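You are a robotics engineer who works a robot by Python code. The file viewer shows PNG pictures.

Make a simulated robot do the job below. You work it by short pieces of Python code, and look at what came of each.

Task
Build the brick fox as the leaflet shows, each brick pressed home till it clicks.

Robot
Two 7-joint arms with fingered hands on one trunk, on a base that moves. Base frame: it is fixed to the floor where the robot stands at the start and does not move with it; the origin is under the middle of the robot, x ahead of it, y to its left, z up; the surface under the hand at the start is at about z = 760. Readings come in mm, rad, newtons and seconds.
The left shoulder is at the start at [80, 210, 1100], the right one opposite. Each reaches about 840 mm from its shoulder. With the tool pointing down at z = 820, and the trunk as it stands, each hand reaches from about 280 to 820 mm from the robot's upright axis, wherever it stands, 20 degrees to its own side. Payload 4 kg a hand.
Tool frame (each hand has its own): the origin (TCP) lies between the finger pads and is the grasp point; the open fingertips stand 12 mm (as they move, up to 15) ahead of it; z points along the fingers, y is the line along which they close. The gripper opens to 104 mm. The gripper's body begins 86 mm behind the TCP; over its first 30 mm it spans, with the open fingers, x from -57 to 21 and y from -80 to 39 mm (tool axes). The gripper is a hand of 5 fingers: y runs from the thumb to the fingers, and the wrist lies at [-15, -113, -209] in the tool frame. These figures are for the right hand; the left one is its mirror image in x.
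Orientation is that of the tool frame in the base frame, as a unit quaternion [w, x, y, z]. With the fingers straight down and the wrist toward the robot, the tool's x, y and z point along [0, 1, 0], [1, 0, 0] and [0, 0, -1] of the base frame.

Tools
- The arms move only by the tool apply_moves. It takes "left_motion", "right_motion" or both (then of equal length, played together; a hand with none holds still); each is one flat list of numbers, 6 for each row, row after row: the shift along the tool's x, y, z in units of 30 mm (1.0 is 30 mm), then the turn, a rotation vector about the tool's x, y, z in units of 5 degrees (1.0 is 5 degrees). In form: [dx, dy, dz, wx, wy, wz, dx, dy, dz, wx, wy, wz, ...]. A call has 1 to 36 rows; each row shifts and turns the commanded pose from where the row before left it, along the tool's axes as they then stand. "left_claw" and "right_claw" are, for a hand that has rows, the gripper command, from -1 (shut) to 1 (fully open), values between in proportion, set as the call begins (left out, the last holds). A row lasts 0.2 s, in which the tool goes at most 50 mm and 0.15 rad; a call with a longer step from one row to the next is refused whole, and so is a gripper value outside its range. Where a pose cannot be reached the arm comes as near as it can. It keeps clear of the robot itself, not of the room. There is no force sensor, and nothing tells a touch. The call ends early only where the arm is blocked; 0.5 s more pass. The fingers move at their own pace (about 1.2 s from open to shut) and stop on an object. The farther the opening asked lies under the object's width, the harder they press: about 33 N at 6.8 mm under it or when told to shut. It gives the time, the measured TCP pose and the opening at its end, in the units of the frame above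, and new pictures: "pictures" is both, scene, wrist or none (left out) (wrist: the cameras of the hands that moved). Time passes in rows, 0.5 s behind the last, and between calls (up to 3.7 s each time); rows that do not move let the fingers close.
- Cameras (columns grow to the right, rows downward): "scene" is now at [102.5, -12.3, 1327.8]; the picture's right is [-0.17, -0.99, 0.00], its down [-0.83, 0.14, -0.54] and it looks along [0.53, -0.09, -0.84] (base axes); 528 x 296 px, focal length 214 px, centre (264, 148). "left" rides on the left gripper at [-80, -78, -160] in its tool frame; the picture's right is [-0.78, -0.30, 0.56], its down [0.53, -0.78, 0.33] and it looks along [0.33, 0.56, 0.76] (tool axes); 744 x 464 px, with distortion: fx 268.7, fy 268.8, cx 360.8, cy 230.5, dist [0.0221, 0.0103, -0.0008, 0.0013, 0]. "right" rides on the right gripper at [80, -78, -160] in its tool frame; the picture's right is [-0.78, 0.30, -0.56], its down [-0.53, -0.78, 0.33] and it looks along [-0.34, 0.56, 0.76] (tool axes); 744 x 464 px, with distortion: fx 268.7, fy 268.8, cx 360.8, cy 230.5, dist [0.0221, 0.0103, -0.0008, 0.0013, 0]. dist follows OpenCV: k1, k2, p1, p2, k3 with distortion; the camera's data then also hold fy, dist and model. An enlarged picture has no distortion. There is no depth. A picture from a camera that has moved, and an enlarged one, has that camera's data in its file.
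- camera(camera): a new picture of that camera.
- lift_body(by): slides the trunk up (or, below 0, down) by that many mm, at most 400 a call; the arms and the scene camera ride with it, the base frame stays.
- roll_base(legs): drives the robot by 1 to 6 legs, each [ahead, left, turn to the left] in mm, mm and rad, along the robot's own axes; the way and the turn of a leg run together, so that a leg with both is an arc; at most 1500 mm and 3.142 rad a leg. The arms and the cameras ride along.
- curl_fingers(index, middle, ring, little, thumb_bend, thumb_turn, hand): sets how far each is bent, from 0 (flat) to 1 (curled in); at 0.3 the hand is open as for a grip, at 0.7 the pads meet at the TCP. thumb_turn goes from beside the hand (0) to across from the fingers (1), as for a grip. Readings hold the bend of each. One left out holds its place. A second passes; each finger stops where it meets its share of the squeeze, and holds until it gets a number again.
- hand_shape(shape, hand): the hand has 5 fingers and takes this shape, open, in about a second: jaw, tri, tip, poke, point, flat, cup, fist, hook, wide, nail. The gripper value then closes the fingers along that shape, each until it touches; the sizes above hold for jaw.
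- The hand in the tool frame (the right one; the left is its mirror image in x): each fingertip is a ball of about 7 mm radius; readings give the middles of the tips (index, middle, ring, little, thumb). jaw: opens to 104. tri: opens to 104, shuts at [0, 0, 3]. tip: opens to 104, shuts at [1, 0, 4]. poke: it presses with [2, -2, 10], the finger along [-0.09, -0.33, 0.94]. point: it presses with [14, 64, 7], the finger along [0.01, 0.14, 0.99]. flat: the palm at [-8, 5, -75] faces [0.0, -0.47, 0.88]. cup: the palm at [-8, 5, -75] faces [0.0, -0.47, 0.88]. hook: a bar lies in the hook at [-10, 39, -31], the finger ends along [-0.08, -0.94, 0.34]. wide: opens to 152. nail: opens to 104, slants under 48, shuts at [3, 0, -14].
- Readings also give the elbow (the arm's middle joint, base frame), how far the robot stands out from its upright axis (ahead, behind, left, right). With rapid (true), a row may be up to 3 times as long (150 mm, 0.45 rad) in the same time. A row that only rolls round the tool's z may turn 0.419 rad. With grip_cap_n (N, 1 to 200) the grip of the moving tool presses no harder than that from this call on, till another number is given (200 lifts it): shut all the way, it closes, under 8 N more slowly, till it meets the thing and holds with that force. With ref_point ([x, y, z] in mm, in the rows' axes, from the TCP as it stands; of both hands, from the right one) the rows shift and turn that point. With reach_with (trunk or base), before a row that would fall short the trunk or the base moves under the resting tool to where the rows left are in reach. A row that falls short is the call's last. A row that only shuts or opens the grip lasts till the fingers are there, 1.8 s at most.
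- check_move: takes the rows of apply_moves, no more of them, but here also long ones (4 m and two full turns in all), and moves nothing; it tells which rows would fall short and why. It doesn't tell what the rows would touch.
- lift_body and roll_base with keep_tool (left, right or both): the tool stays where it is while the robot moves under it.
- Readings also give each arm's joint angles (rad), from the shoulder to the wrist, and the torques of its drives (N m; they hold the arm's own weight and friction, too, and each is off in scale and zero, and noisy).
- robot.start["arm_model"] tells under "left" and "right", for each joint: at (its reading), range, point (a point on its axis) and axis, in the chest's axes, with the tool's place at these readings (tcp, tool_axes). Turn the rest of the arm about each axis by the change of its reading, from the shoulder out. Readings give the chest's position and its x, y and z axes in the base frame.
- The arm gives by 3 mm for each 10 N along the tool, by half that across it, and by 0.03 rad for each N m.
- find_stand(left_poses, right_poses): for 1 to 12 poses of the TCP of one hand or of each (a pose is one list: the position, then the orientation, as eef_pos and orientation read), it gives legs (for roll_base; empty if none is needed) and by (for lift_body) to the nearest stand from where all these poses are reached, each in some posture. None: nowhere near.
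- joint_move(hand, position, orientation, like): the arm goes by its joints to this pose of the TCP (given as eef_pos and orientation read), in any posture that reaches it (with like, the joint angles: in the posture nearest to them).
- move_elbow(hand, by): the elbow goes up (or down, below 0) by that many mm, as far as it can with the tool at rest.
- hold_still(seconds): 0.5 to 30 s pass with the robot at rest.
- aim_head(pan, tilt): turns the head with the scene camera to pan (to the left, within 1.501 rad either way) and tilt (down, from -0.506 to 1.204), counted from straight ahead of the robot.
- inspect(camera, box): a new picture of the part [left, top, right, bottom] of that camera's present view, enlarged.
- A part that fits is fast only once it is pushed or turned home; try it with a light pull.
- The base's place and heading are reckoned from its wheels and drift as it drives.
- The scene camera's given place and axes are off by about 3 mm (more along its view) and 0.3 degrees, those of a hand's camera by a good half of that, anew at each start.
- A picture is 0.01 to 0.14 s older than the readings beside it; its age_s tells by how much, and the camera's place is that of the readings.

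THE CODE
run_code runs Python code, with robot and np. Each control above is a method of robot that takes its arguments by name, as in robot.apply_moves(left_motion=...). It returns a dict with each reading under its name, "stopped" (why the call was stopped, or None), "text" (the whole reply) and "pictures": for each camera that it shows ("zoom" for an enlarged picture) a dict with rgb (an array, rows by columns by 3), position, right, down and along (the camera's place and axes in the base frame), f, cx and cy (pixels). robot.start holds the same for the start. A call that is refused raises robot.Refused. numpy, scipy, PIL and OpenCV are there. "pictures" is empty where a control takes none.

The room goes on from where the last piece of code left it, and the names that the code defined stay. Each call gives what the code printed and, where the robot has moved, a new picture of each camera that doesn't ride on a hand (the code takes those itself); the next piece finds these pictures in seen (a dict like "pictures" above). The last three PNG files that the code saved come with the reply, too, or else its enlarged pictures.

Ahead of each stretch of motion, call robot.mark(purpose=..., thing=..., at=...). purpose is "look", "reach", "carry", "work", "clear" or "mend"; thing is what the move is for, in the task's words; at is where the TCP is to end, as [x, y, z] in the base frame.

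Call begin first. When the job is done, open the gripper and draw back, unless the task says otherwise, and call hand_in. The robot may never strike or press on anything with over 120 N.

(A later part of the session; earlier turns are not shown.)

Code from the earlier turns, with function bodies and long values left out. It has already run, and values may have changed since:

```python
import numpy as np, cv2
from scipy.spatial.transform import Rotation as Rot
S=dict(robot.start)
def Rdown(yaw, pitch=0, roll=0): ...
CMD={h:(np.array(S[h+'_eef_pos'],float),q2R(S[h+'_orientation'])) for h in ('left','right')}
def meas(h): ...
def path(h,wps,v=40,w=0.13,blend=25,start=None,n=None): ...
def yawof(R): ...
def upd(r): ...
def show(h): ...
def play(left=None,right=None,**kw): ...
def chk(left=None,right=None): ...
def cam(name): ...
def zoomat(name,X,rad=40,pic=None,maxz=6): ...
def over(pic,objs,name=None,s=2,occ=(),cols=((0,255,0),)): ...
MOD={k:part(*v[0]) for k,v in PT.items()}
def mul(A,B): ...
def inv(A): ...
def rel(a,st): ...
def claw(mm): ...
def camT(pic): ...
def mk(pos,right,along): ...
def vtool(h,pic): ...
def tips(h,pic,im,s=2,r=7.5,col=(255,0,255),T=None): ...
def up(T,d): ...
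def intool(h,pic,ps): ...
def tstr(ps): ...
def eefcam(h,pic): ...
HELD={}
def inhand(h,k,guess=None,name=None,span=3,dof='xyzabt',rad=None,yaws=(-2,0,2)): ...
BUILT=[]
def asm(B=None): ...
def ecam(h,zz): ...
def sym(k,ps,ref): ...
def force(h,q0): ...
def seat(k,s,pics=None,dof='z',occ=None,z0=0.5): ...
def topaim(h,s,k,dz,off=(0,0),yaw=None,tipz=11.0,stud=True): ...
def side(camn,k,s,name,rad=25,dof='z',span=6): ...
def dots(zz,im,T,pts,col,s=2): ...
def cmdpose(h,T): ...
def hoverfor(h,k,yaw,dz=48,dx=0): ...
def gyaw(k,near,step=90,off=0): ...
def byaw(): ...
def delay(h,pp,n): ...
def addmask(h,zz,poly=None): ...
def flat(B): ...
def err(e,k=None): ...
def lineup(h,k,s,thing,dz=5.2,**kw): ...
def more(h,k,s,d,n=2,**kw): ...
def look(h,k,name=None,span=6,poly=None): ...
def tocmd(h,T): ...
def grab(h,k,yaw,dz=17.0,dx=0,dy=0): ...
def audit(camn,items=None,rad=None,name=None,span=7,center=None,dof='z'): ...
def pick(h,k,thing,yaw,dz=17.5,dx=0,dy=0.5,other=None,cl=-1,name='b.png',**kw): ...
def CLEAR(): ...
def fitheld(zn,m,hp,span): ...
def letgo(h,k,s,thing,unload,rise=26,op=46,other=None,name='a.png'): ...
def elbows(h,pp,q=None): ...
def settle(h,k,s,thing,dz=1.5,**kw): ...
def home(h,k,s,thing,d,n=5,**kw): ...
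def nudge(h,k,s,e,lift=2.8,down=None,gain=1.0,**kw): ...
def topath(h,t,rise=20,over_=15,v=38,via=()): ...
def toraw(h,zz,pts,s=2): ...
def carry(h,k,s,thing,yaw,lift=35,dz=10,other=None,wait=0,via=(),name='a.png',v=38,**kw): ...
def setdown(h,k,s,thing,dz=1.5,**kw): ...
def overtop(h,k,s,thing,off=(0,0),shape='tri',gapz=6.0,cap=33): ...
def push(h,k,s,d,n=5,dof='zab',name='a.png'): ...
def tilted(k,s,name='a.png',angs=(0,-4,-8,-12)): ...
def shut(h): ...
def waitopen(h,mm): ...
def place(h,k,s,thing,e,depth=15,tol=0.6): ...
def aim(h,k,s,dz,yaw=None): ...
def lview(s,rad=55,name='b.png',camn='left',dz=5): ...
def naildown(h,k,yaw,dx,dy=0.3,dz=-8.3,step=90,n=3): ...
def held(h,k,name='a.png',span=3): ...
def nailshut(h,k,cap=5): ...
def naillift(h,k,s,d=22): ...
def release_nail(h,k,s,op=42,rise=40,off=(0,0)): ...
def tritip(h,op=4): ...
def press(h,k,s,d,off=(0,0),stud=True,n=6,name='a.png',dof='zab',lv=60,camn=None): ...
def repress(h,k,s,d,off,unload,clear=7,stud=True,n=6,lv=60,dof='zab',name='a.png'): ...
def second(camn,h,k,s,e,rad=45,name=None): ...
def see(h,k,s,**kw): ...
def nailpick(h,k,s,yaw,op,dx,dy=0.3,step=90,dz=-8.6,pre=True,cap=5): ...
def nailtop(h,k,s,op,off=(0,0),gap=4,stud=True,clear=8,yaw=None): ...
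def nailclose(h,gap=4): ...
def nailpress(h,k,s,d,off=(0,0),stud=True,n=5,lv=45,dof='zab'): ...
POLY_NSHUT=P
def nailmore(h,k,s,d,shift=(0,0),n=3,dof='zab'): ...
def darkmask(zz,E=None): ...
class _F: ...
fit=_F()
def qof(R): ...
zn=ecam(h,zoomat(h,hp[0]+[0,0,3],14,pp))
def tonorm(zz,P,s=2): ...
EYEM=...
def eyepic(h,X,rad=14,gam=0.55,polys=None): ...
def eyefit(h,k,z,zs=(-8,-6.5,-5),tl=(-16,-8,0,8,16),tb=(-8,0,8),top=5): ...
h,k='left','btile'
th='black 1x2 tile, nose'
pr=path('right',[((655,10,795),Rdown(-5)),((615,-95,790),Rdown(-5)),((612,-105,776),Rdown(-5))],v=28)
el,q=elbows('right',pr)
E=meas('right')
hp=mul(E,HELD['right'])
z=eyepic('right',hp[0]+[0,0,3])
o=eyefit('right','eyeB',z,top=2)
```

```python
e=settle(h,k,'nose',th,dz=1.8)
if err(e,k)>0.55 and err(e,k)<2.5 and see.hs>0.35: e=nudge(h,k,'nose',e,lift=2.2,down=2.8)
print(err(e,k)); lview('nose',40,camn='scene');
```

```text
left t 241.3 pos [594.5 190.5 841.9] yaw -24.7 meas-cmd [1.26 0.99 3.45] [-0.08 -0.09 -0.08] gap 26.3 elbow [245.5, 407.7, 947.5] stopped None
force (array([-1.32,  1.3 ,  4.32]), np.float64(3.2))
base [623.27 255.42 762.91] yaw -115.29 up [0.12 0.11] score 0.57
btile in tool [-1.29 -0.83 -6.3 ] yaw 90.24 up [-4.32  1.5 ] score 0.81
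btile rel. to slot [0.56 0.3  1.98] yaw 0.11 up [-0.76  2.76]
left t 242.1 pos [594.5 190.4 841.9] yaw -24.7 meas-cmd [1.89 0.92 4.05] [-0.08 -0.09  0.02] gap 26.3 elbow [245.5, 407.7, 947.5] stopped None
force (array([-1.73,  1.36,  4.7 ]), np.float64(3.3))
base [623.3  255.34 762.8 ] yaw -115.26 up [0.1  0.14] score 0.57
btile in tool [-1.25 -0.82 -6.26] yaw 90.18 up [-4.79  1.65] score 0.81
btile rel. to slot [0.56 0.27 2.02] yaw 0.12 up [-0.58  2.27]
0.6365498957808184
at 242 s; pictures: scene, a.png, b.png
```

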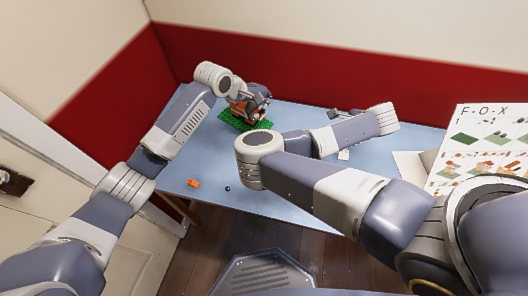

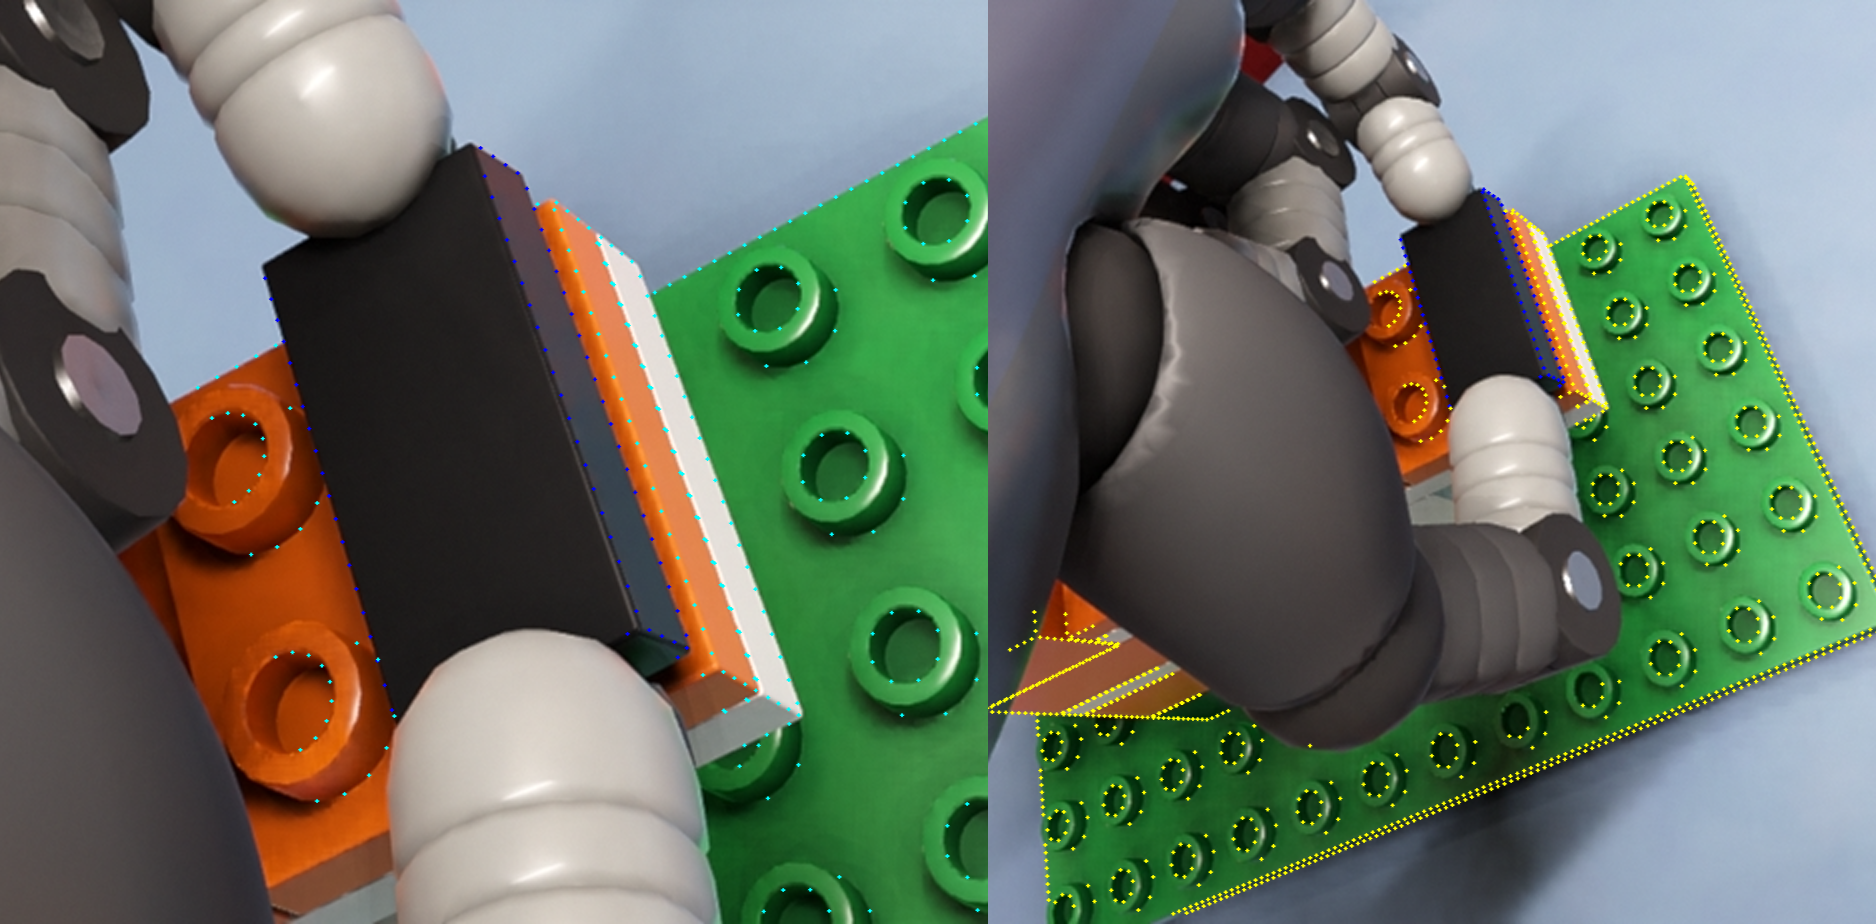

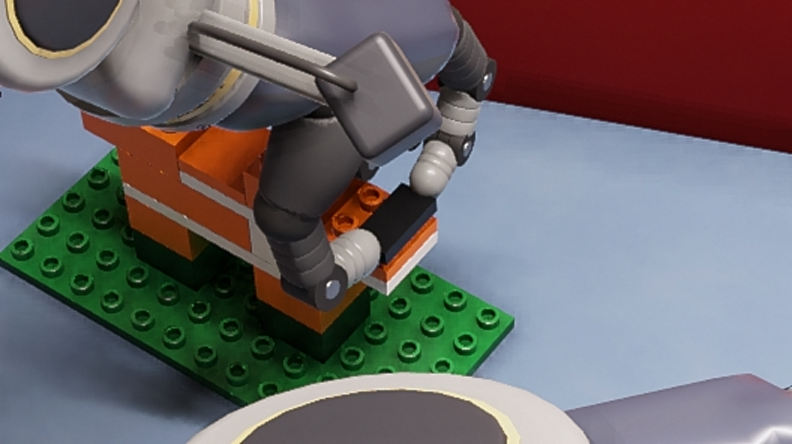

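```python
e=nailtop(h,k,'nose',40,stud=False)
if 1.5<e[0][2]<4.2 and fit.score>0.35 and nailclose(h): e=nailpress(h,k,'nose',11,stud=False,n=5)
```

```text
left t 244.2 pos [591.9 191.3 852.5] yaw -24.8 meas-cmd [ 0.01 -0.48 -0.06] [-0.07  0.32  0.  ] gap 40.4 elbow [258.8, 406.0, 960.9] stopped None
[-1.1, 26.6, -12.7] [-1.1, -28.0, -15.2]
base [622.55 254.04 761.07] yaw -115.11 up [0.03 0.04] score 0.56
seat btile [-0.   -0.    3.15] yaw 0.00 up [ 0. -0.] score 0.32
seat btile [-0.  -0.   2.8] yaw 0.02 up [-0.71  3.89] score 0.59
left t 246.3 pos [591.9 191.2 852.3] yaw -24.8 meas-cmd [ 0.01 -0.58 -0.26] [-0.13  0.41  0.  ] gap 5.2 elbow [258.8, 406.0, 960.9] stopped None
[ -3.9   8.1 -14.9] [ -2.7  -9.1 -15. ]
left t 248.0 pos [595.8 192.9 839.8] yaw -24.9 meas-cmd [1.93 0.63 6.81] [-0.34 -0.54 -0.16] gap 5.3 elbow [254.3, 406.4, 957.3] stopped None
force (array([ 1.65, -0.82, 11.13]), np.float64(12.3)) [-4.1, 6.9, -15.3] [-2.7, -6.9, -16.4]
base [622.72 255.14 760.83] yaw -115.24 up [-0.1   0.03] score 0.58
seat btile [-0.   -0.   -0.31] yaw -0.00 up [ 0. -0.] score 0.49
seat btile [-0.   -0.   -0.64] yaw -0.01 up [0.44 2.47] score 0.61
scene base [626.29 256.89 756.6 ] yaw -115.08 up [0. 0.] 0.46
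seat btile [0.   0.   0.85] yaw -0.02 up [-0.69 -2.92] score 0.48
at 248 s; pictures: scene, a.png, b.png
```

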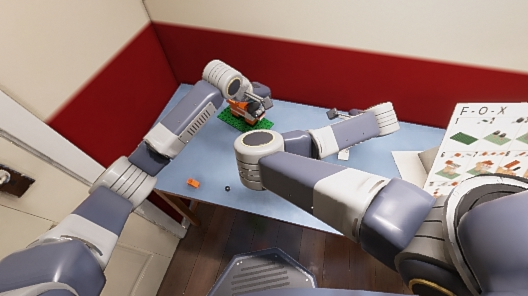

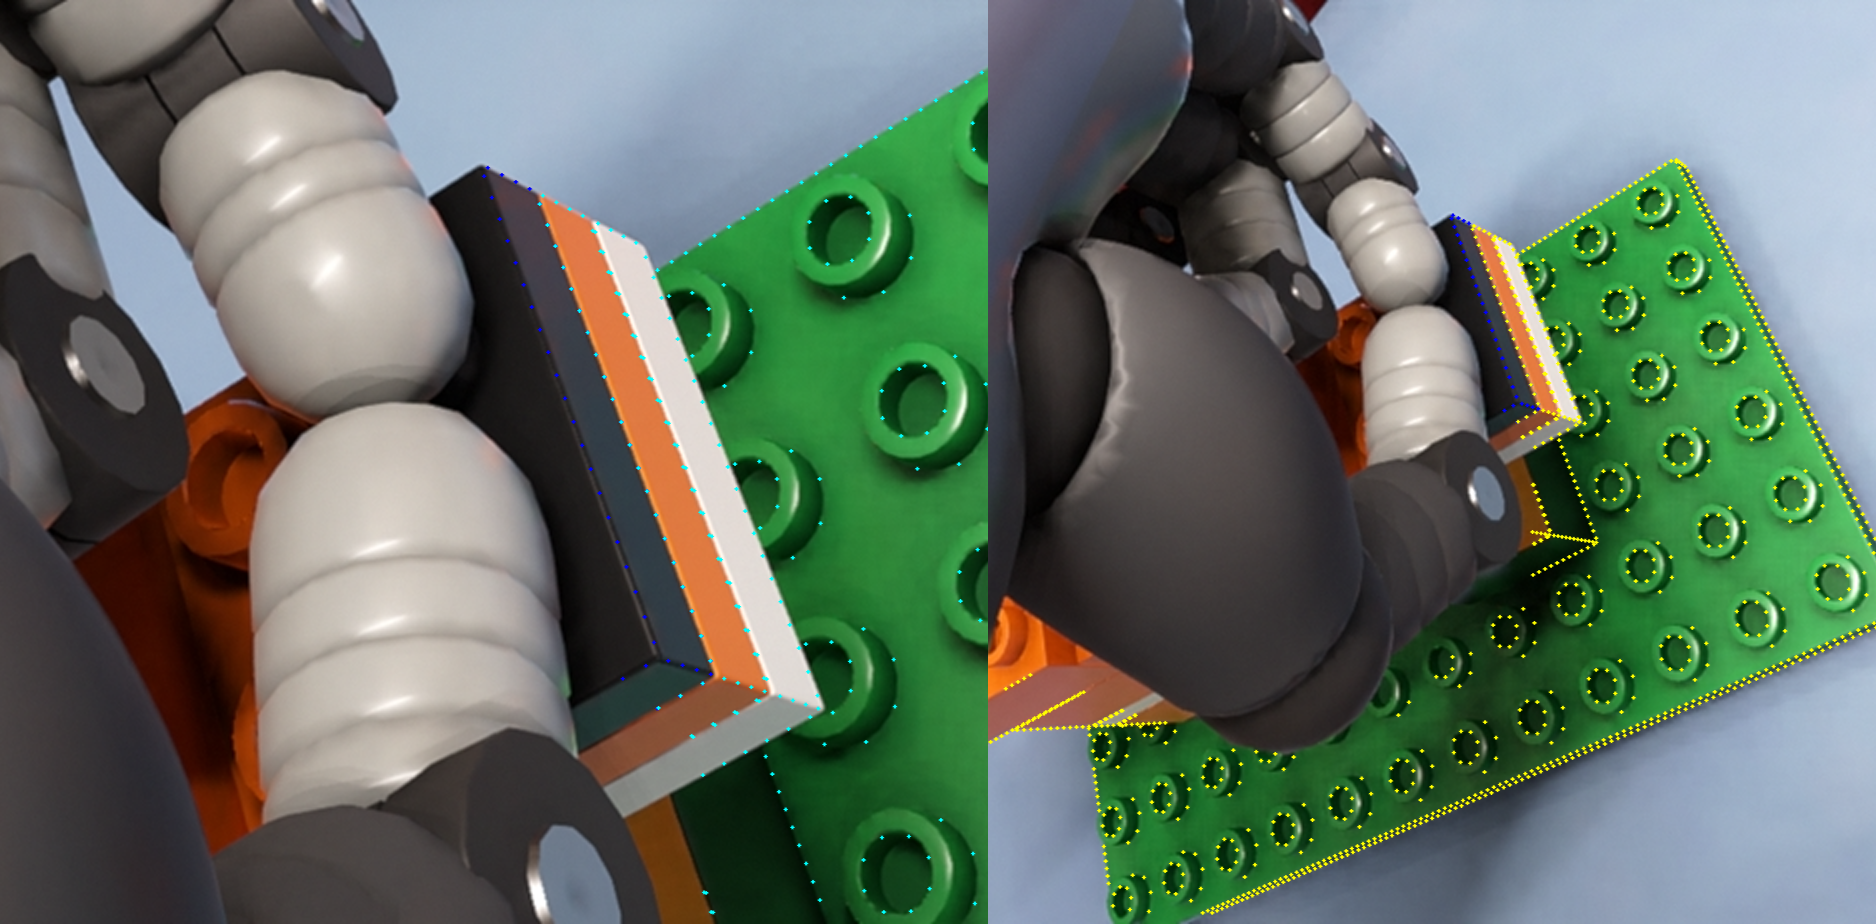

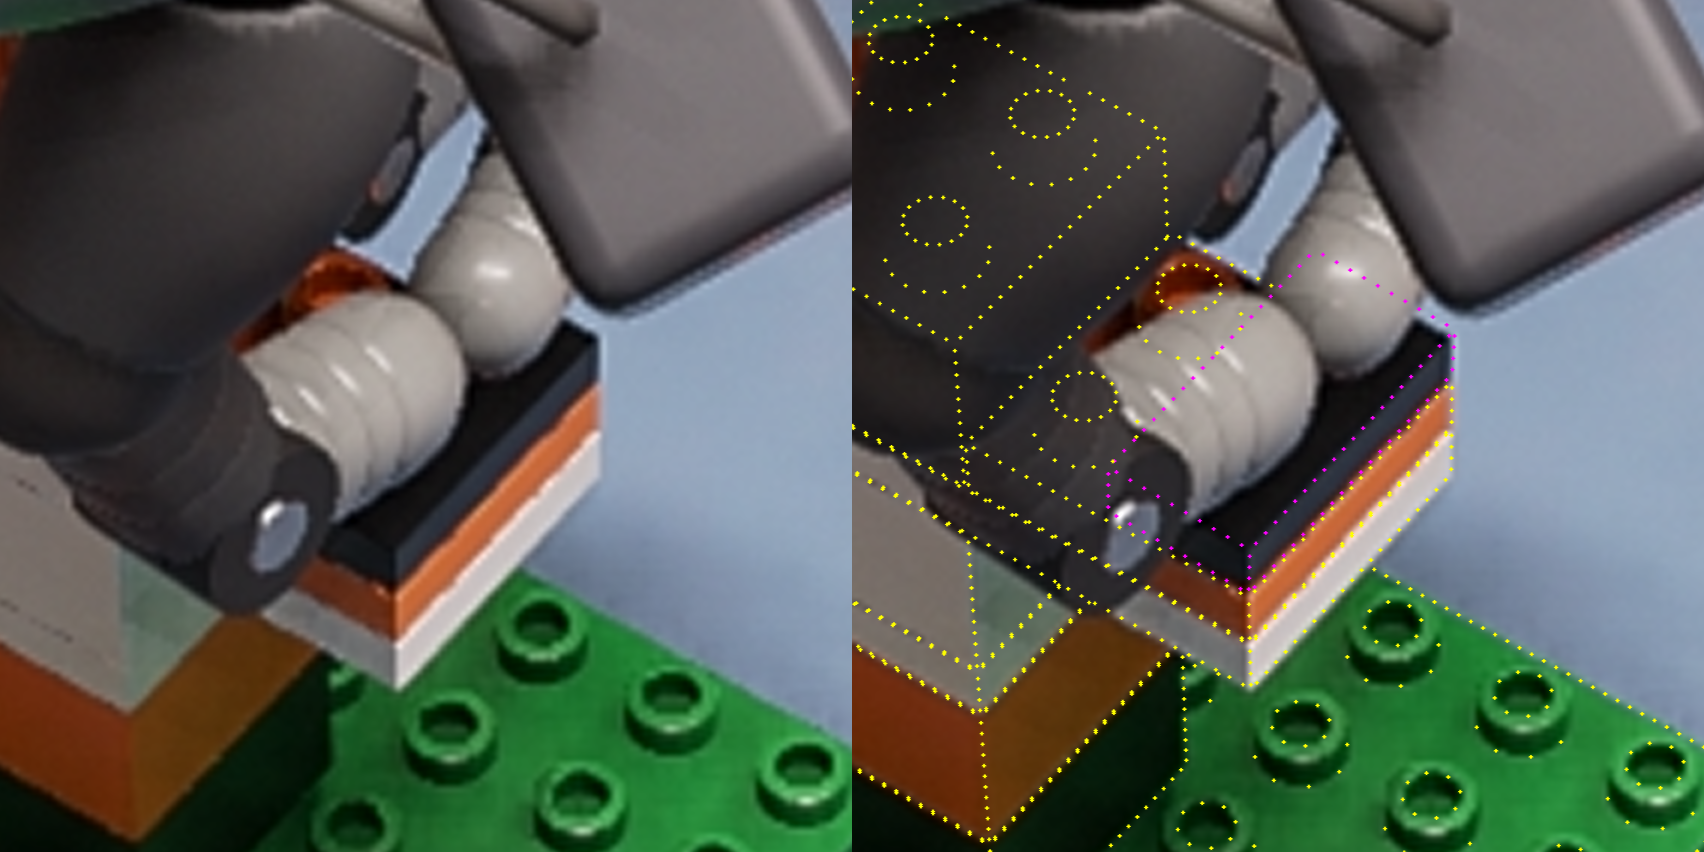

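```python
BUILT.append(('btile','nose'))
c=CMD[h]; robot.mark(purpose='clear',thing=th,at=[float(x) for x in up(c,42)[0]])
play(left=path(h,[up(c,42)],n=3)); see(h,k,'nose',held=False,span=3,poly=POLY_NSHUT); seat(k,'nose',dof='zab'); side('scene',k,'nose','b.png',rad=30,dof='zab')
E=meas('right'); hp=mul(E,HELD['right']); z=eyepic('right',hp[0]+[0,0,3]); o=eyefit('right','eyeB',z,top=2,tl=(-24,-16,-8,0,8,16,24)); over(z,o,'c.png')
k='oplate24'; tL=hoverfor(h,k,gyaw(k,-9,180,90),dz=22,dx=2.0); print(tL[0],yawof(tL[1]))
pl=path(h,[((540,170,875),Rdown(-20)),((455,152,830),Rdown(-10)),tL],v=36); chk(left=pl)
```

```text
left t 249.1 pos [594.9 193.7 876.3] yaw -24.9 meas-cmd [1.03 1.43 1.31] [ 0.02 -0.03 -0.15] gap 5.0 elbow [262.6, 406.8, 971.0] stopped None
base [624.32 255.74 761.42] yaw -115.30 up [-0.13  0.02] score 0.57
seat btile [-0.   -0.   -0.34] yaw 0.00 up [ 0. -0.] score 0.56
seat btile [-0.   -0.   -0.27] yaw -0.00 up [-0.11 -0.89] score 0.69
scene base [626.11 256.92 756.7 ] yaw -115.04 up [0. 0.] 0.54
seat btile [ 0.    0.   -0.41] yaw -0.00 up [1.04 0.49] score 0.65
0.483 [ 5.17 -1.49 -5.52] yaw 0.24 up [ -1.98 -12.41]
0.466 [ 5.2  -1.49 -5.44] yaw 1.13 up [ -2.38 -12.2 ]
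[446.84 150.22 782.  ] -9.535951614515144
left hand would fall short: row 4, 5, 6, 7 (row 4: the arm would meet the other arm; short by 19.0 mm and 0.035 rad; the last pose is in reach with the trunk moved by 100.0 mm; with reach_with the robot looks for a place from which the rows are in reach)
left fingertips at the last pose, as now bent (base frame): [[457.0, 146.0, 796.0], [445.0, 159.0, 829.0], [445.0, 177.0, 838.0], [446.0, 188.0, 844.0], [437.0, 149.0, 797.0]]
at 249 s; pictures: scene, a.png, b.png, c.png
```

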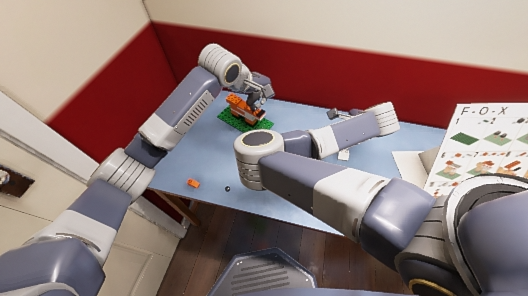

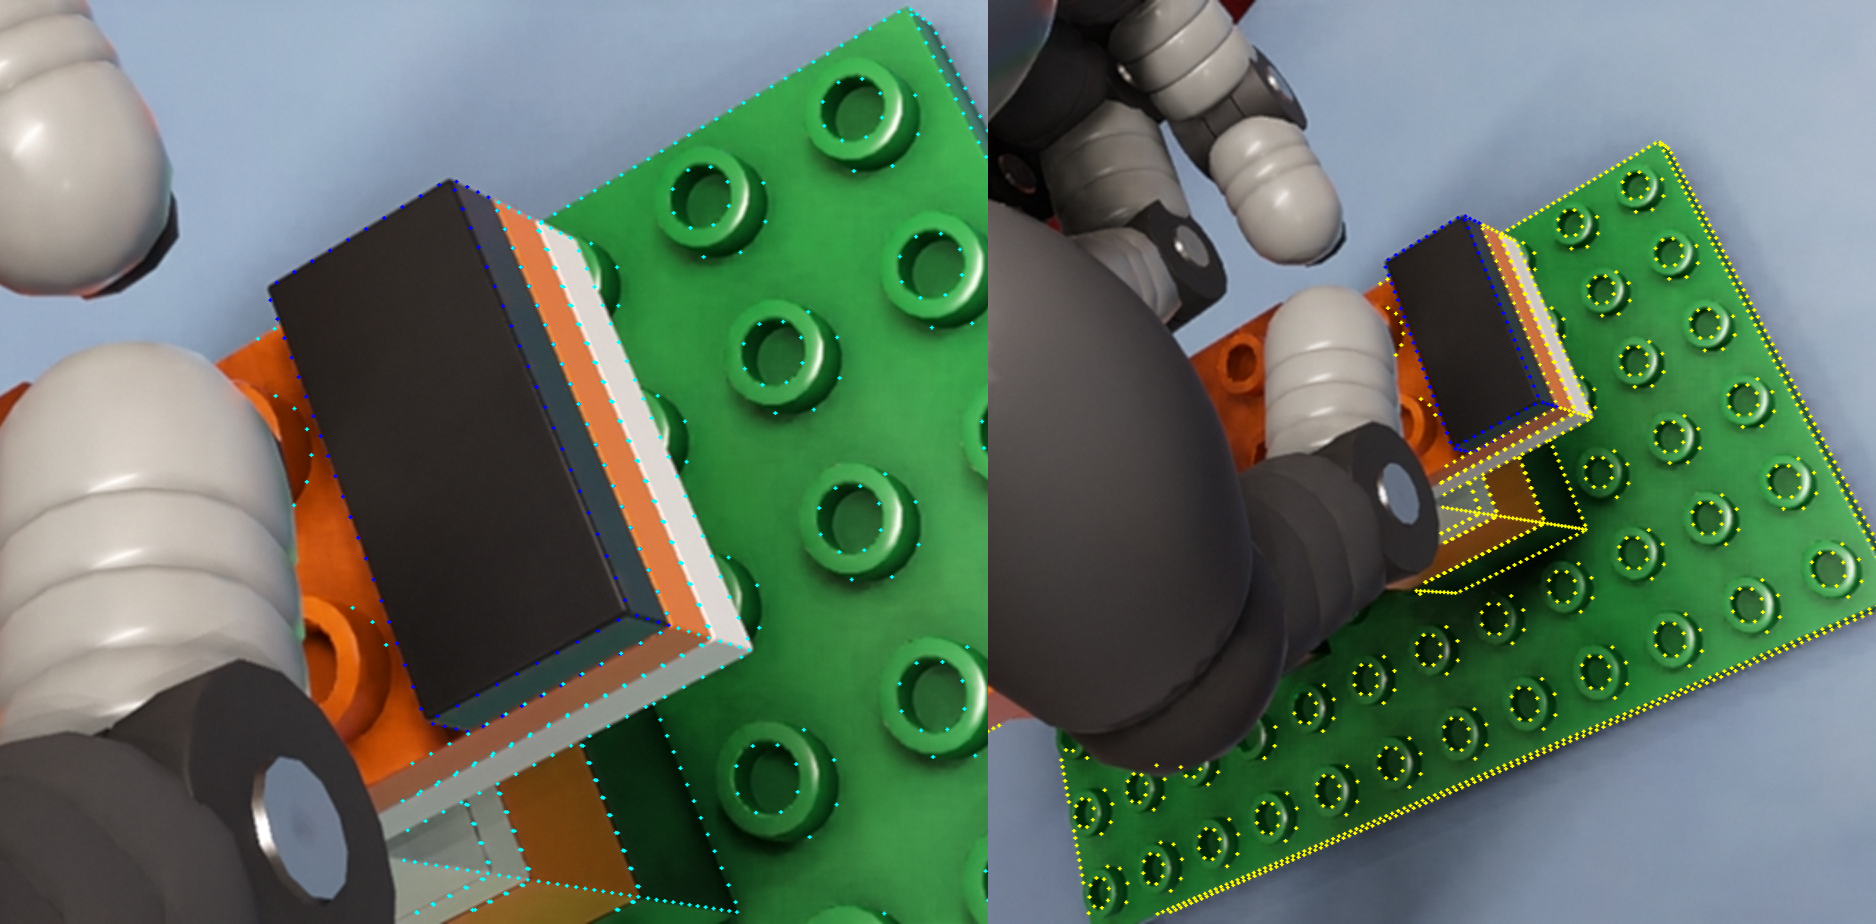

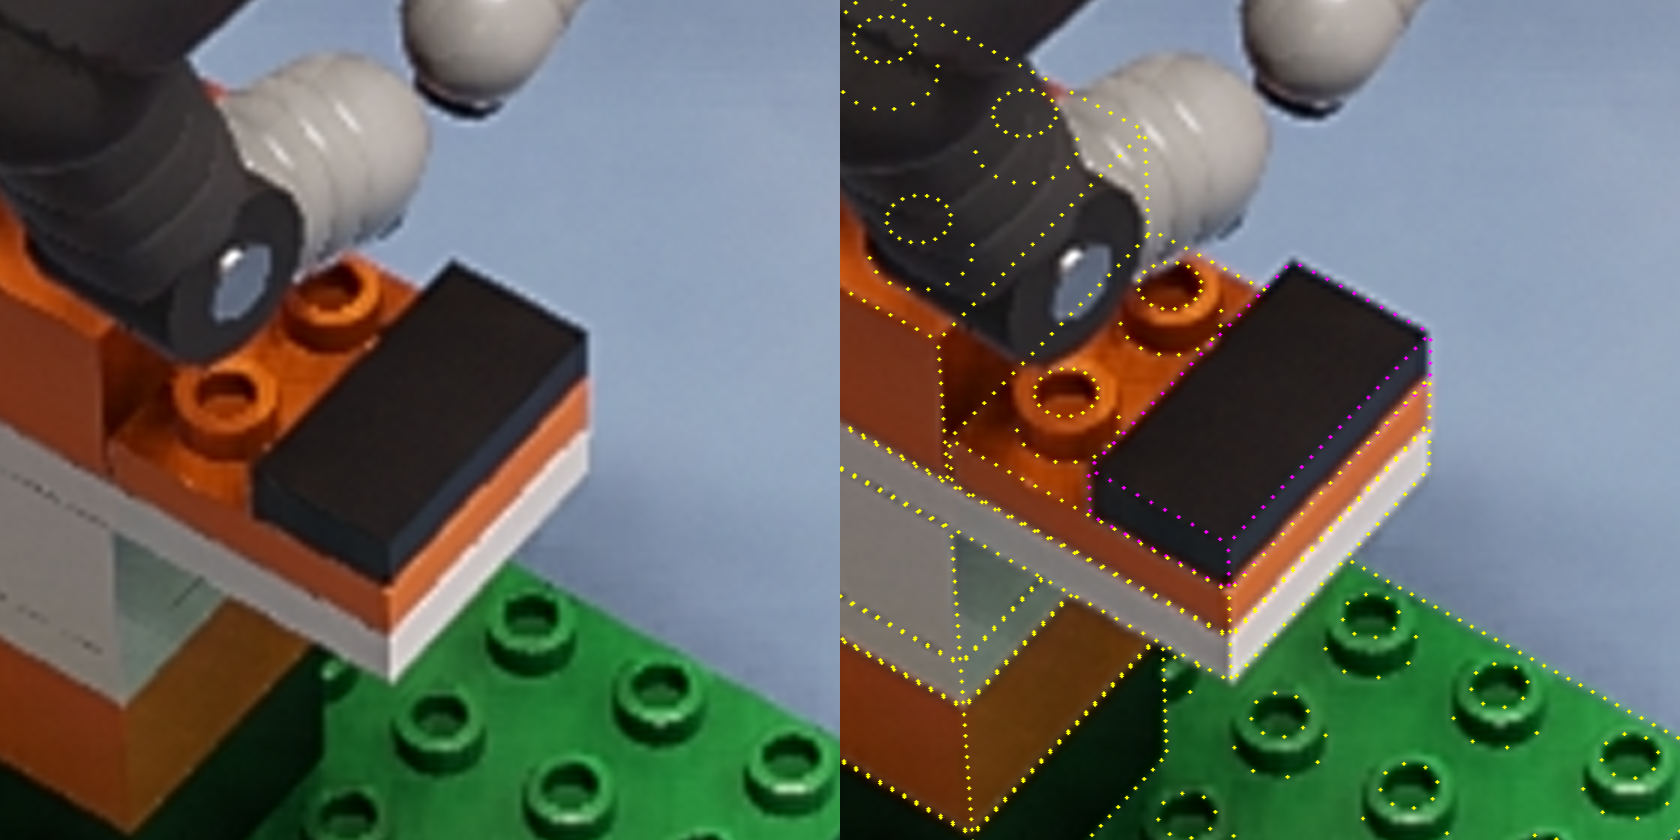

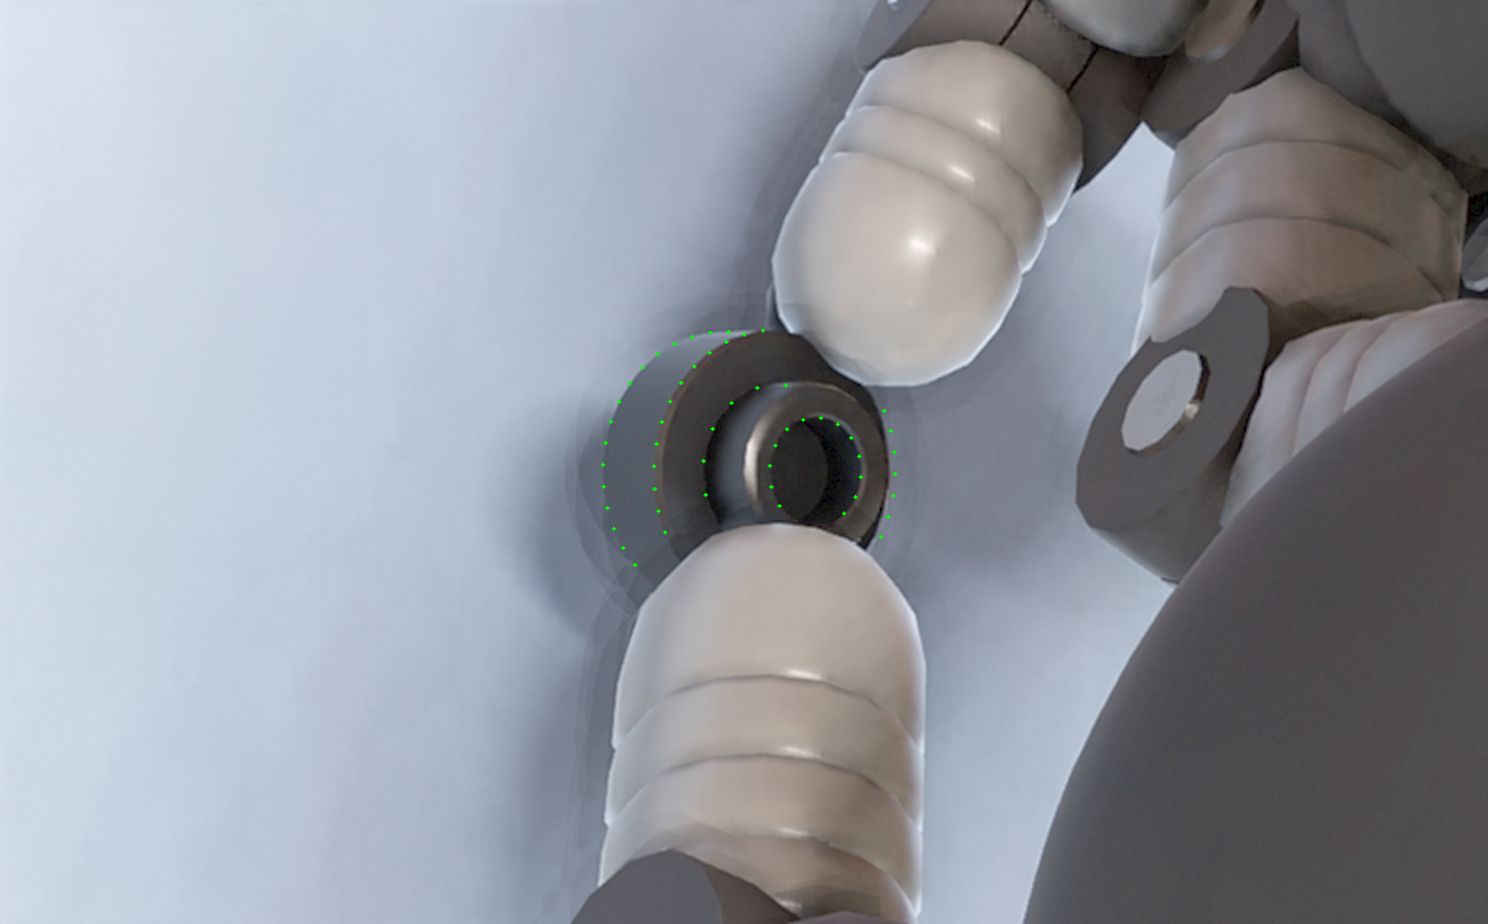

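```python
th='orange 2x4 plate, brow'; robot.mark(purpose='clear',thing='right elbow, out of the way to the orange 2x4 plate',at=[float(x) for x in CMD['right'][0]])
r=robot.move_elbow(hand='right',by=220); upd(r); show('right'); print(S['right_joint angles'])
r=chk(left=pl)
```

```text
right t 250.9 pos [ 613.4 -104.8  775.4] yaw -5.1 meas-cmd [ 1.4  0.2 -0.6] [ 0.16 -0.01 -0.11] gap 10.6 elbow [429.2, 41.9, 1236.0] stopped None
[-0.119, 1.857, 2.525, 1.782, -0.529, -0.553, -2.049]
every row is in reach
left fingertips at the last pose, as now bent (base frame): [[457.0, 146.0, 796.0], [445.0, 159.0, 829.0], [445.0, 177.0, 838.0], [446.0, 188.0, 844.0], [437.0, 149.0, 797.0]]
at 251 s; pictures: scene
```

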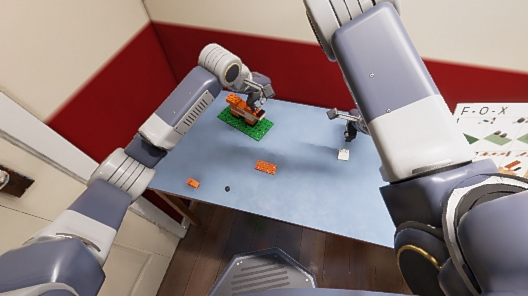

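```python
robot.mark(purpose='reach',thing=th,at=[float(x) for x in up(tL,-30)[0]])
play(left=pl,left_claw=claw(42)); print(S['left_fingertips'])
_g=gyaw
def gyaw(k,near,step=90,off=None):
    if off is None: off=90 if (step==180 and k!='btile') else 0
    return _g(k,near,step,off)
print(gyaw(k,-9,180))
if waitopen(h,42): print(nailpick(h,k,'brow',-9,42,2.2,dy=0.5,step=180,pre=False))
t=aim(h,k,'brow',10,yaw=byaw()+180); print(t[0],yawof(t[1]))
```

```text
left t 252.7 pos [446.6 150.5 781.9] yaw -9.7 meas-cmd [-0.24  0.28 -0.1 ] [ 0.09  0.07 -0.12] gap 41.3 elbow [156.4, 395.3, 877.5] stopped None
[[-0.4, 28.7, -13.5], [8.3, -3.8, -47.1], [24.7, -7.2, -56.5], [35.8, -8.1, -62.3], [-0.6, -28.3, -15.2]]
-9.535951614515142
left oplate24 [445.38 146.86 761.7 ] yaw 80.26 up [0. 0.] moved 1.8 score 0.62
left t 253.8 pos [447.2 148.9 754.5] yaw -9.7 meas-cmd [0.72 0.24 1.8 ] [ 0.09  0.07 -0.03] gap 41.0 elbow [141.5, 391.3, 865.6] stopped None
(array([0.28, 0.02, 1.93]), np.float64(2.1)) [-0.8, 26.7, -13.9] [-0.6, -28.3, -15.2]
left oplate24 [445.89 146.46 762.48] yaw 80.32 up [0. 0.] moved 0.6 score 0.59
 before closing [-2.62 -0.89 -7.98] yaw 0.03 up [0. 0.]
left t 254.5 pos [447.2 148.9 754.4] yaw -9.7 meas-cmd [0.72 0.24 1.7 ] [ 0.09  0.07 -0.03] gap 30.5 elbow [141.5, 391.3, 865.6] stopped None
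[-1.7, 19.2, -13.5] [-1.4, -24.5, -15.1]
oplate24 in tool [-2.81 -2.09 -7.92] yaw 0.84 up [-0.16 -0.28] z 762.3 score 0.57
left t 255.9 pos [447.5 148.5 775.2] yaw -9.7 meas-cmd [ 1.02 -0.16  0.5 ] [ 0.09  0.07 -0.03] gap 26.2 elbow [151.0, 395.9, 872.9] stopped None
[-1.7, 19.2, -13.5] [-1.8, -21.8, -14.3]
oplate24 in tool [-2.83 -1.69 -6.71] yaw -0.12 up [-3.75 -0.37] z 781.9 score 0.59
True
[607.96 229.51 859.99] 64.6193247174443
at 256 s; pictures: scene, a.png
```

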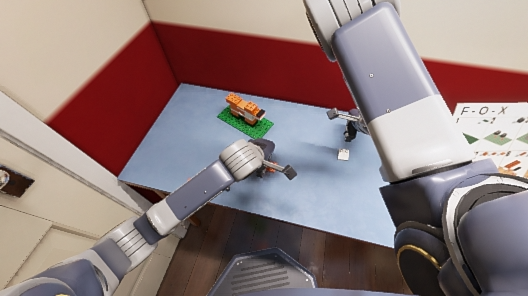

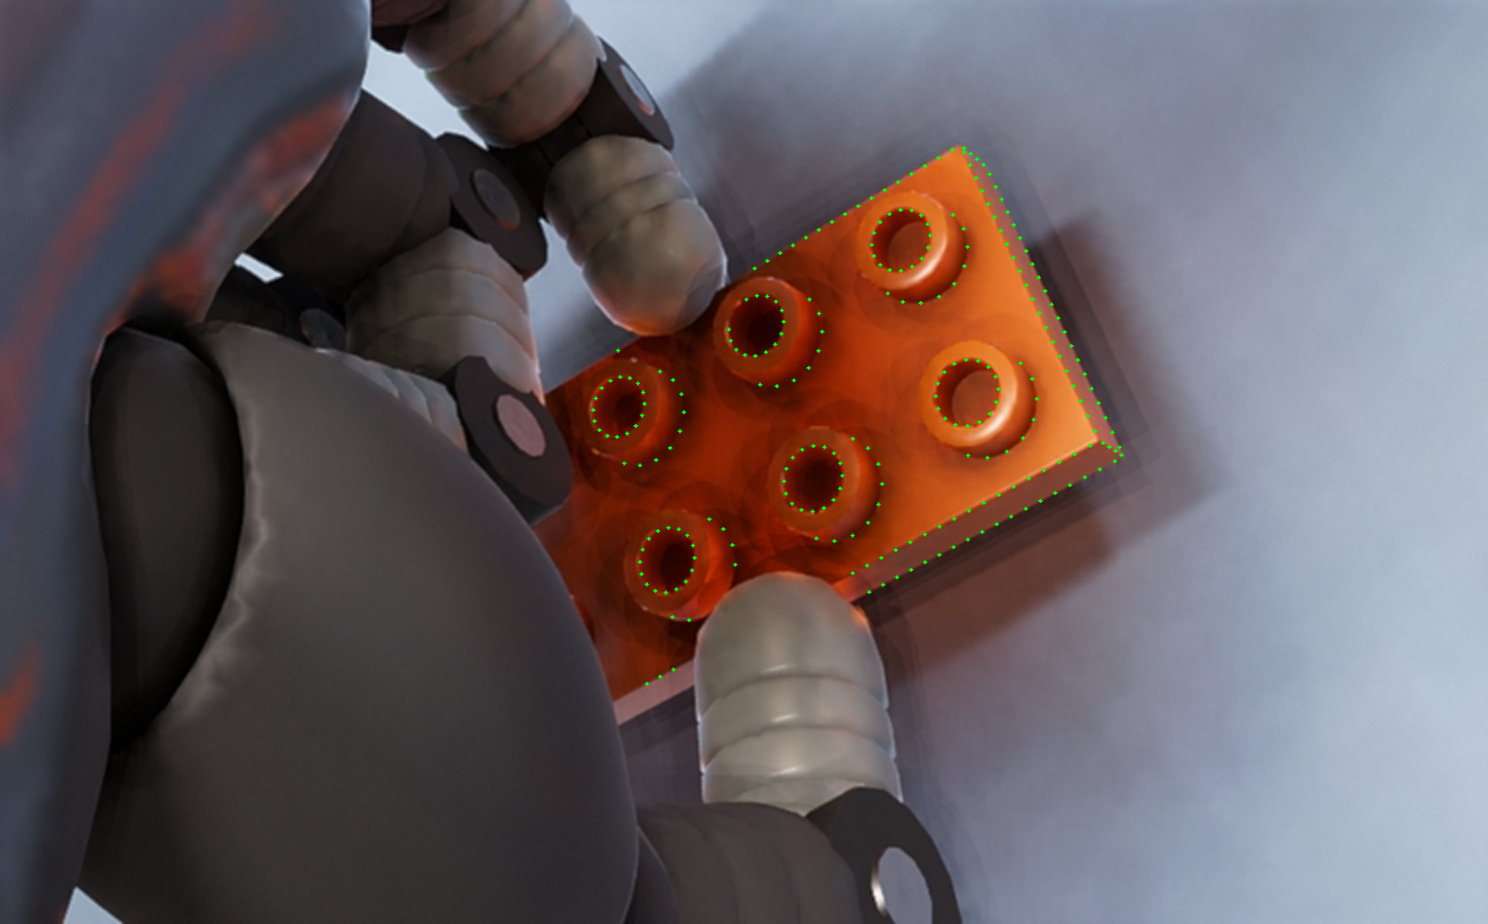

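```python
OFF=np.zeros(3); e=carry(h,k,'brow',th,byaw()+180,lift=60,dz=10,v=32,via=[((490,165,868),Rdown(22))]); print(S['left_joint angles'])
if e is not None: lview('brow',50,camn='scene')
```

```text
every row is in reach
left fingertips at the last pose, as now bent (base frame): [[618.0, 248.0, 874.0], [596.0, 232.0, 916.0], [580.0, 237.0, 922.0], [569.0, 241.0, 926.0], [600.0, 210.0, 875.0]]
left t 258.9 pos [608.9 228.6 860.6] yaw 64.8 meas-cmd [ 0.94 -0.91  0.61] [0.07 0.01 0.17] gap 26.5 elbow [296.5, 309.9, 984.0] stopped None
base [624.39 251.7  761.86] yaw -115.21 up [-0.15  0.29] score 0.54
oplate24 in tool [-2.44 -1.48 -6.46] yaw 0.98 up [-6.76  0.03] score 0.60
oplate24 rel. to slot [-1.69  2.67  9.26] yaw -0.98 up [3.12 0.01]
[-0.363, 1.096, -0.745, 0.904, 0.002, -1.791, 1.592]
at 259 s; pictures: scene, a.png, b.png
```

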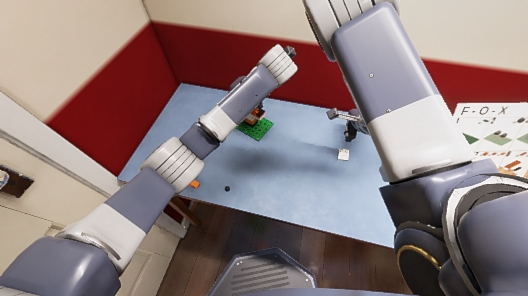

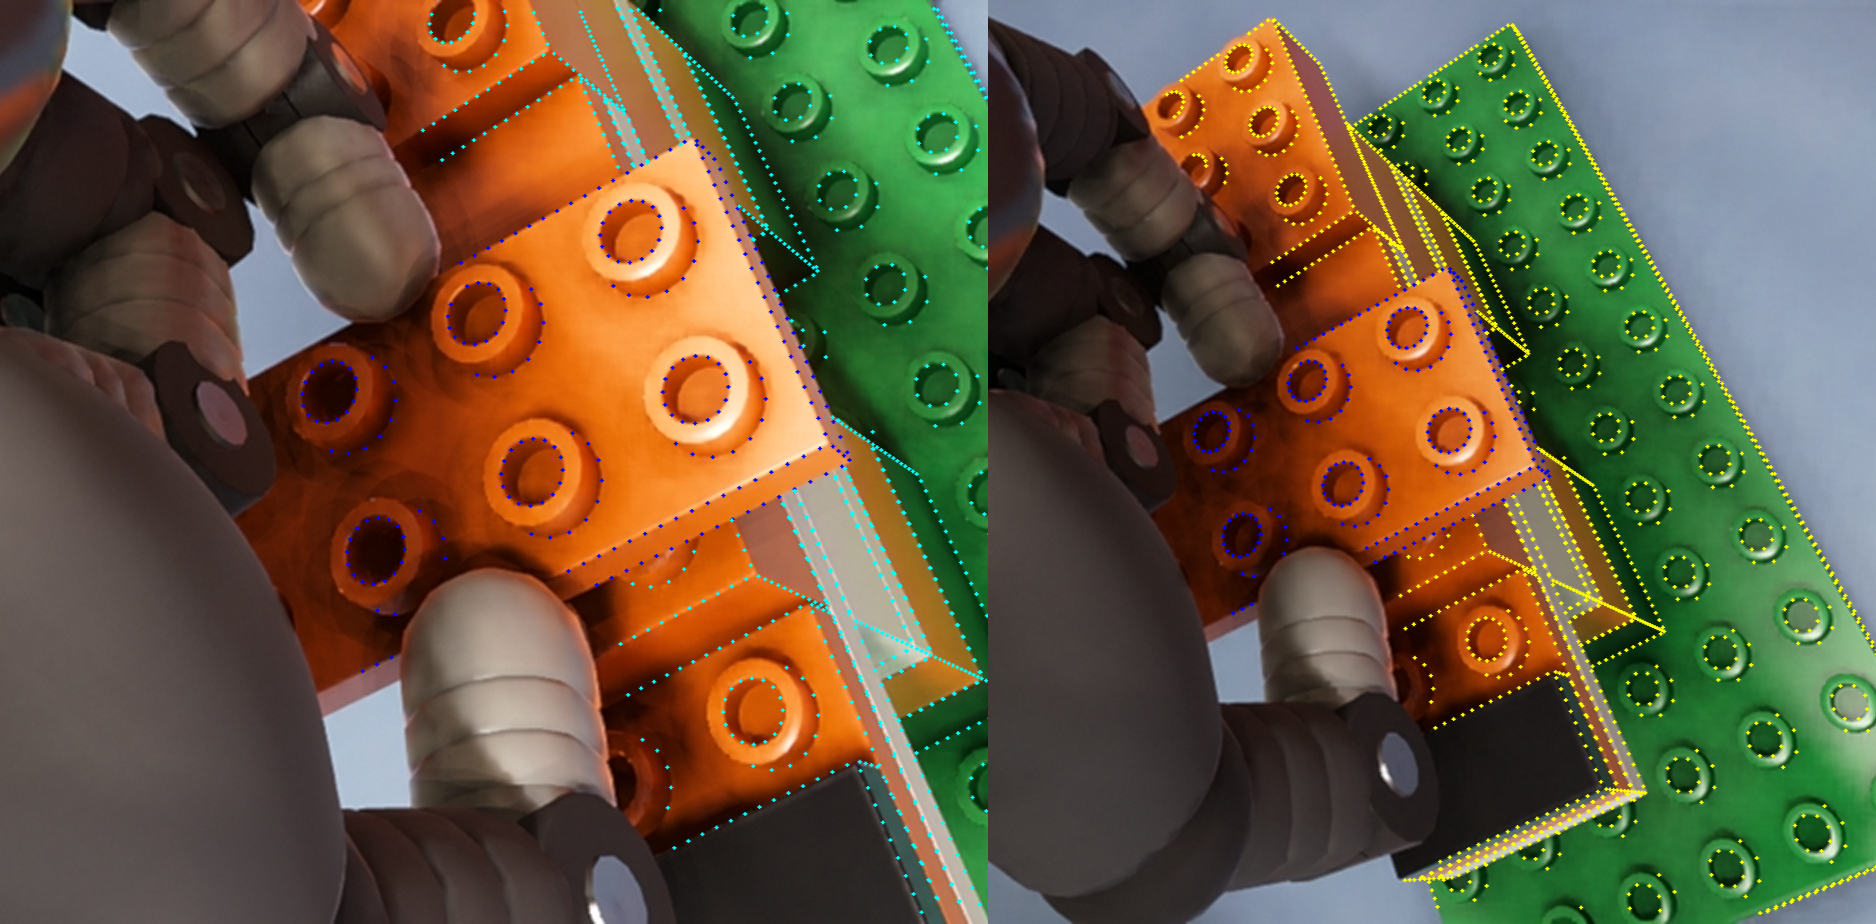

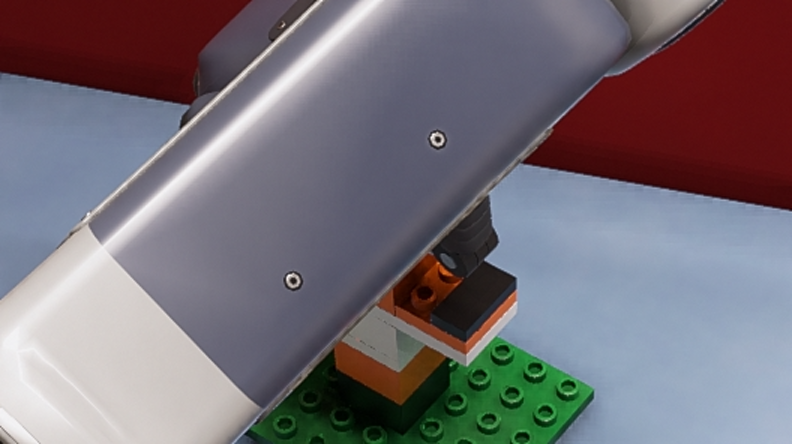

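```python
e=lineup(h,k,'brow',th,dz=5.6)
if err(e,k)<1.9 and see.hs>0.4:
    e=setdown(h,k,'brow',th,dz=1.6)
    if err(e,k)>0.6 and e[0][2]>3.4 and err(e,k)<2.5 and see.hs>0.35: e=nudge(h,k,'brow',e,lift=2.2,down=3.0)
print(err(e,k)); lview('brow',50,camn='scene');
```

```text
left t 259.8 pos [610.2 226.  855.4] yaw 65.5 meas-cmd [ 1.54 -0.19 -0.86] [ 0.12 -0.04 -0.14] gap 26.5 elbow [294.4, 313.3, 976.5] stopped None
base [625.78 252.98 760.9 ] yaw -115.33 up [-0.34  0.25] score 0.54
oplate24 in tool [-2.44 -1.48 -6.43] yaw 1.15 up [-6.86  0.12] score 0.62
oplate24 rel. to slot [-0.16 -0.63  5.14] yaw -0.36 up [0.22 0.14]
left t 260.8 pos [609.5 225.7 853.2] yaw 65.9 meas-cmd [ 0.38 -0.98  0.49] [ 0.17  0.2  -0.02] gap 26.9 elbow [292.6, 313.8, 972.8] stopped None
force (array([ 1.13, -0.23,  2.27]), np.float64(2.9))
base [624.47 252.26 761.14] yaw -115.32 up [-0.27  0.21] score 0.53
oplate24 in tool [-2.61 -1.45 -6.8 ] yaw 1.29 up [-5.58  0.08] score 0.61
oplate24 rel. to slot [0.19 0.07 3.08] yaw -0.03 up [-1.12  0.  ]
0.2135574088861965
at 261 s; pictures: scene, a.png, b.png
```

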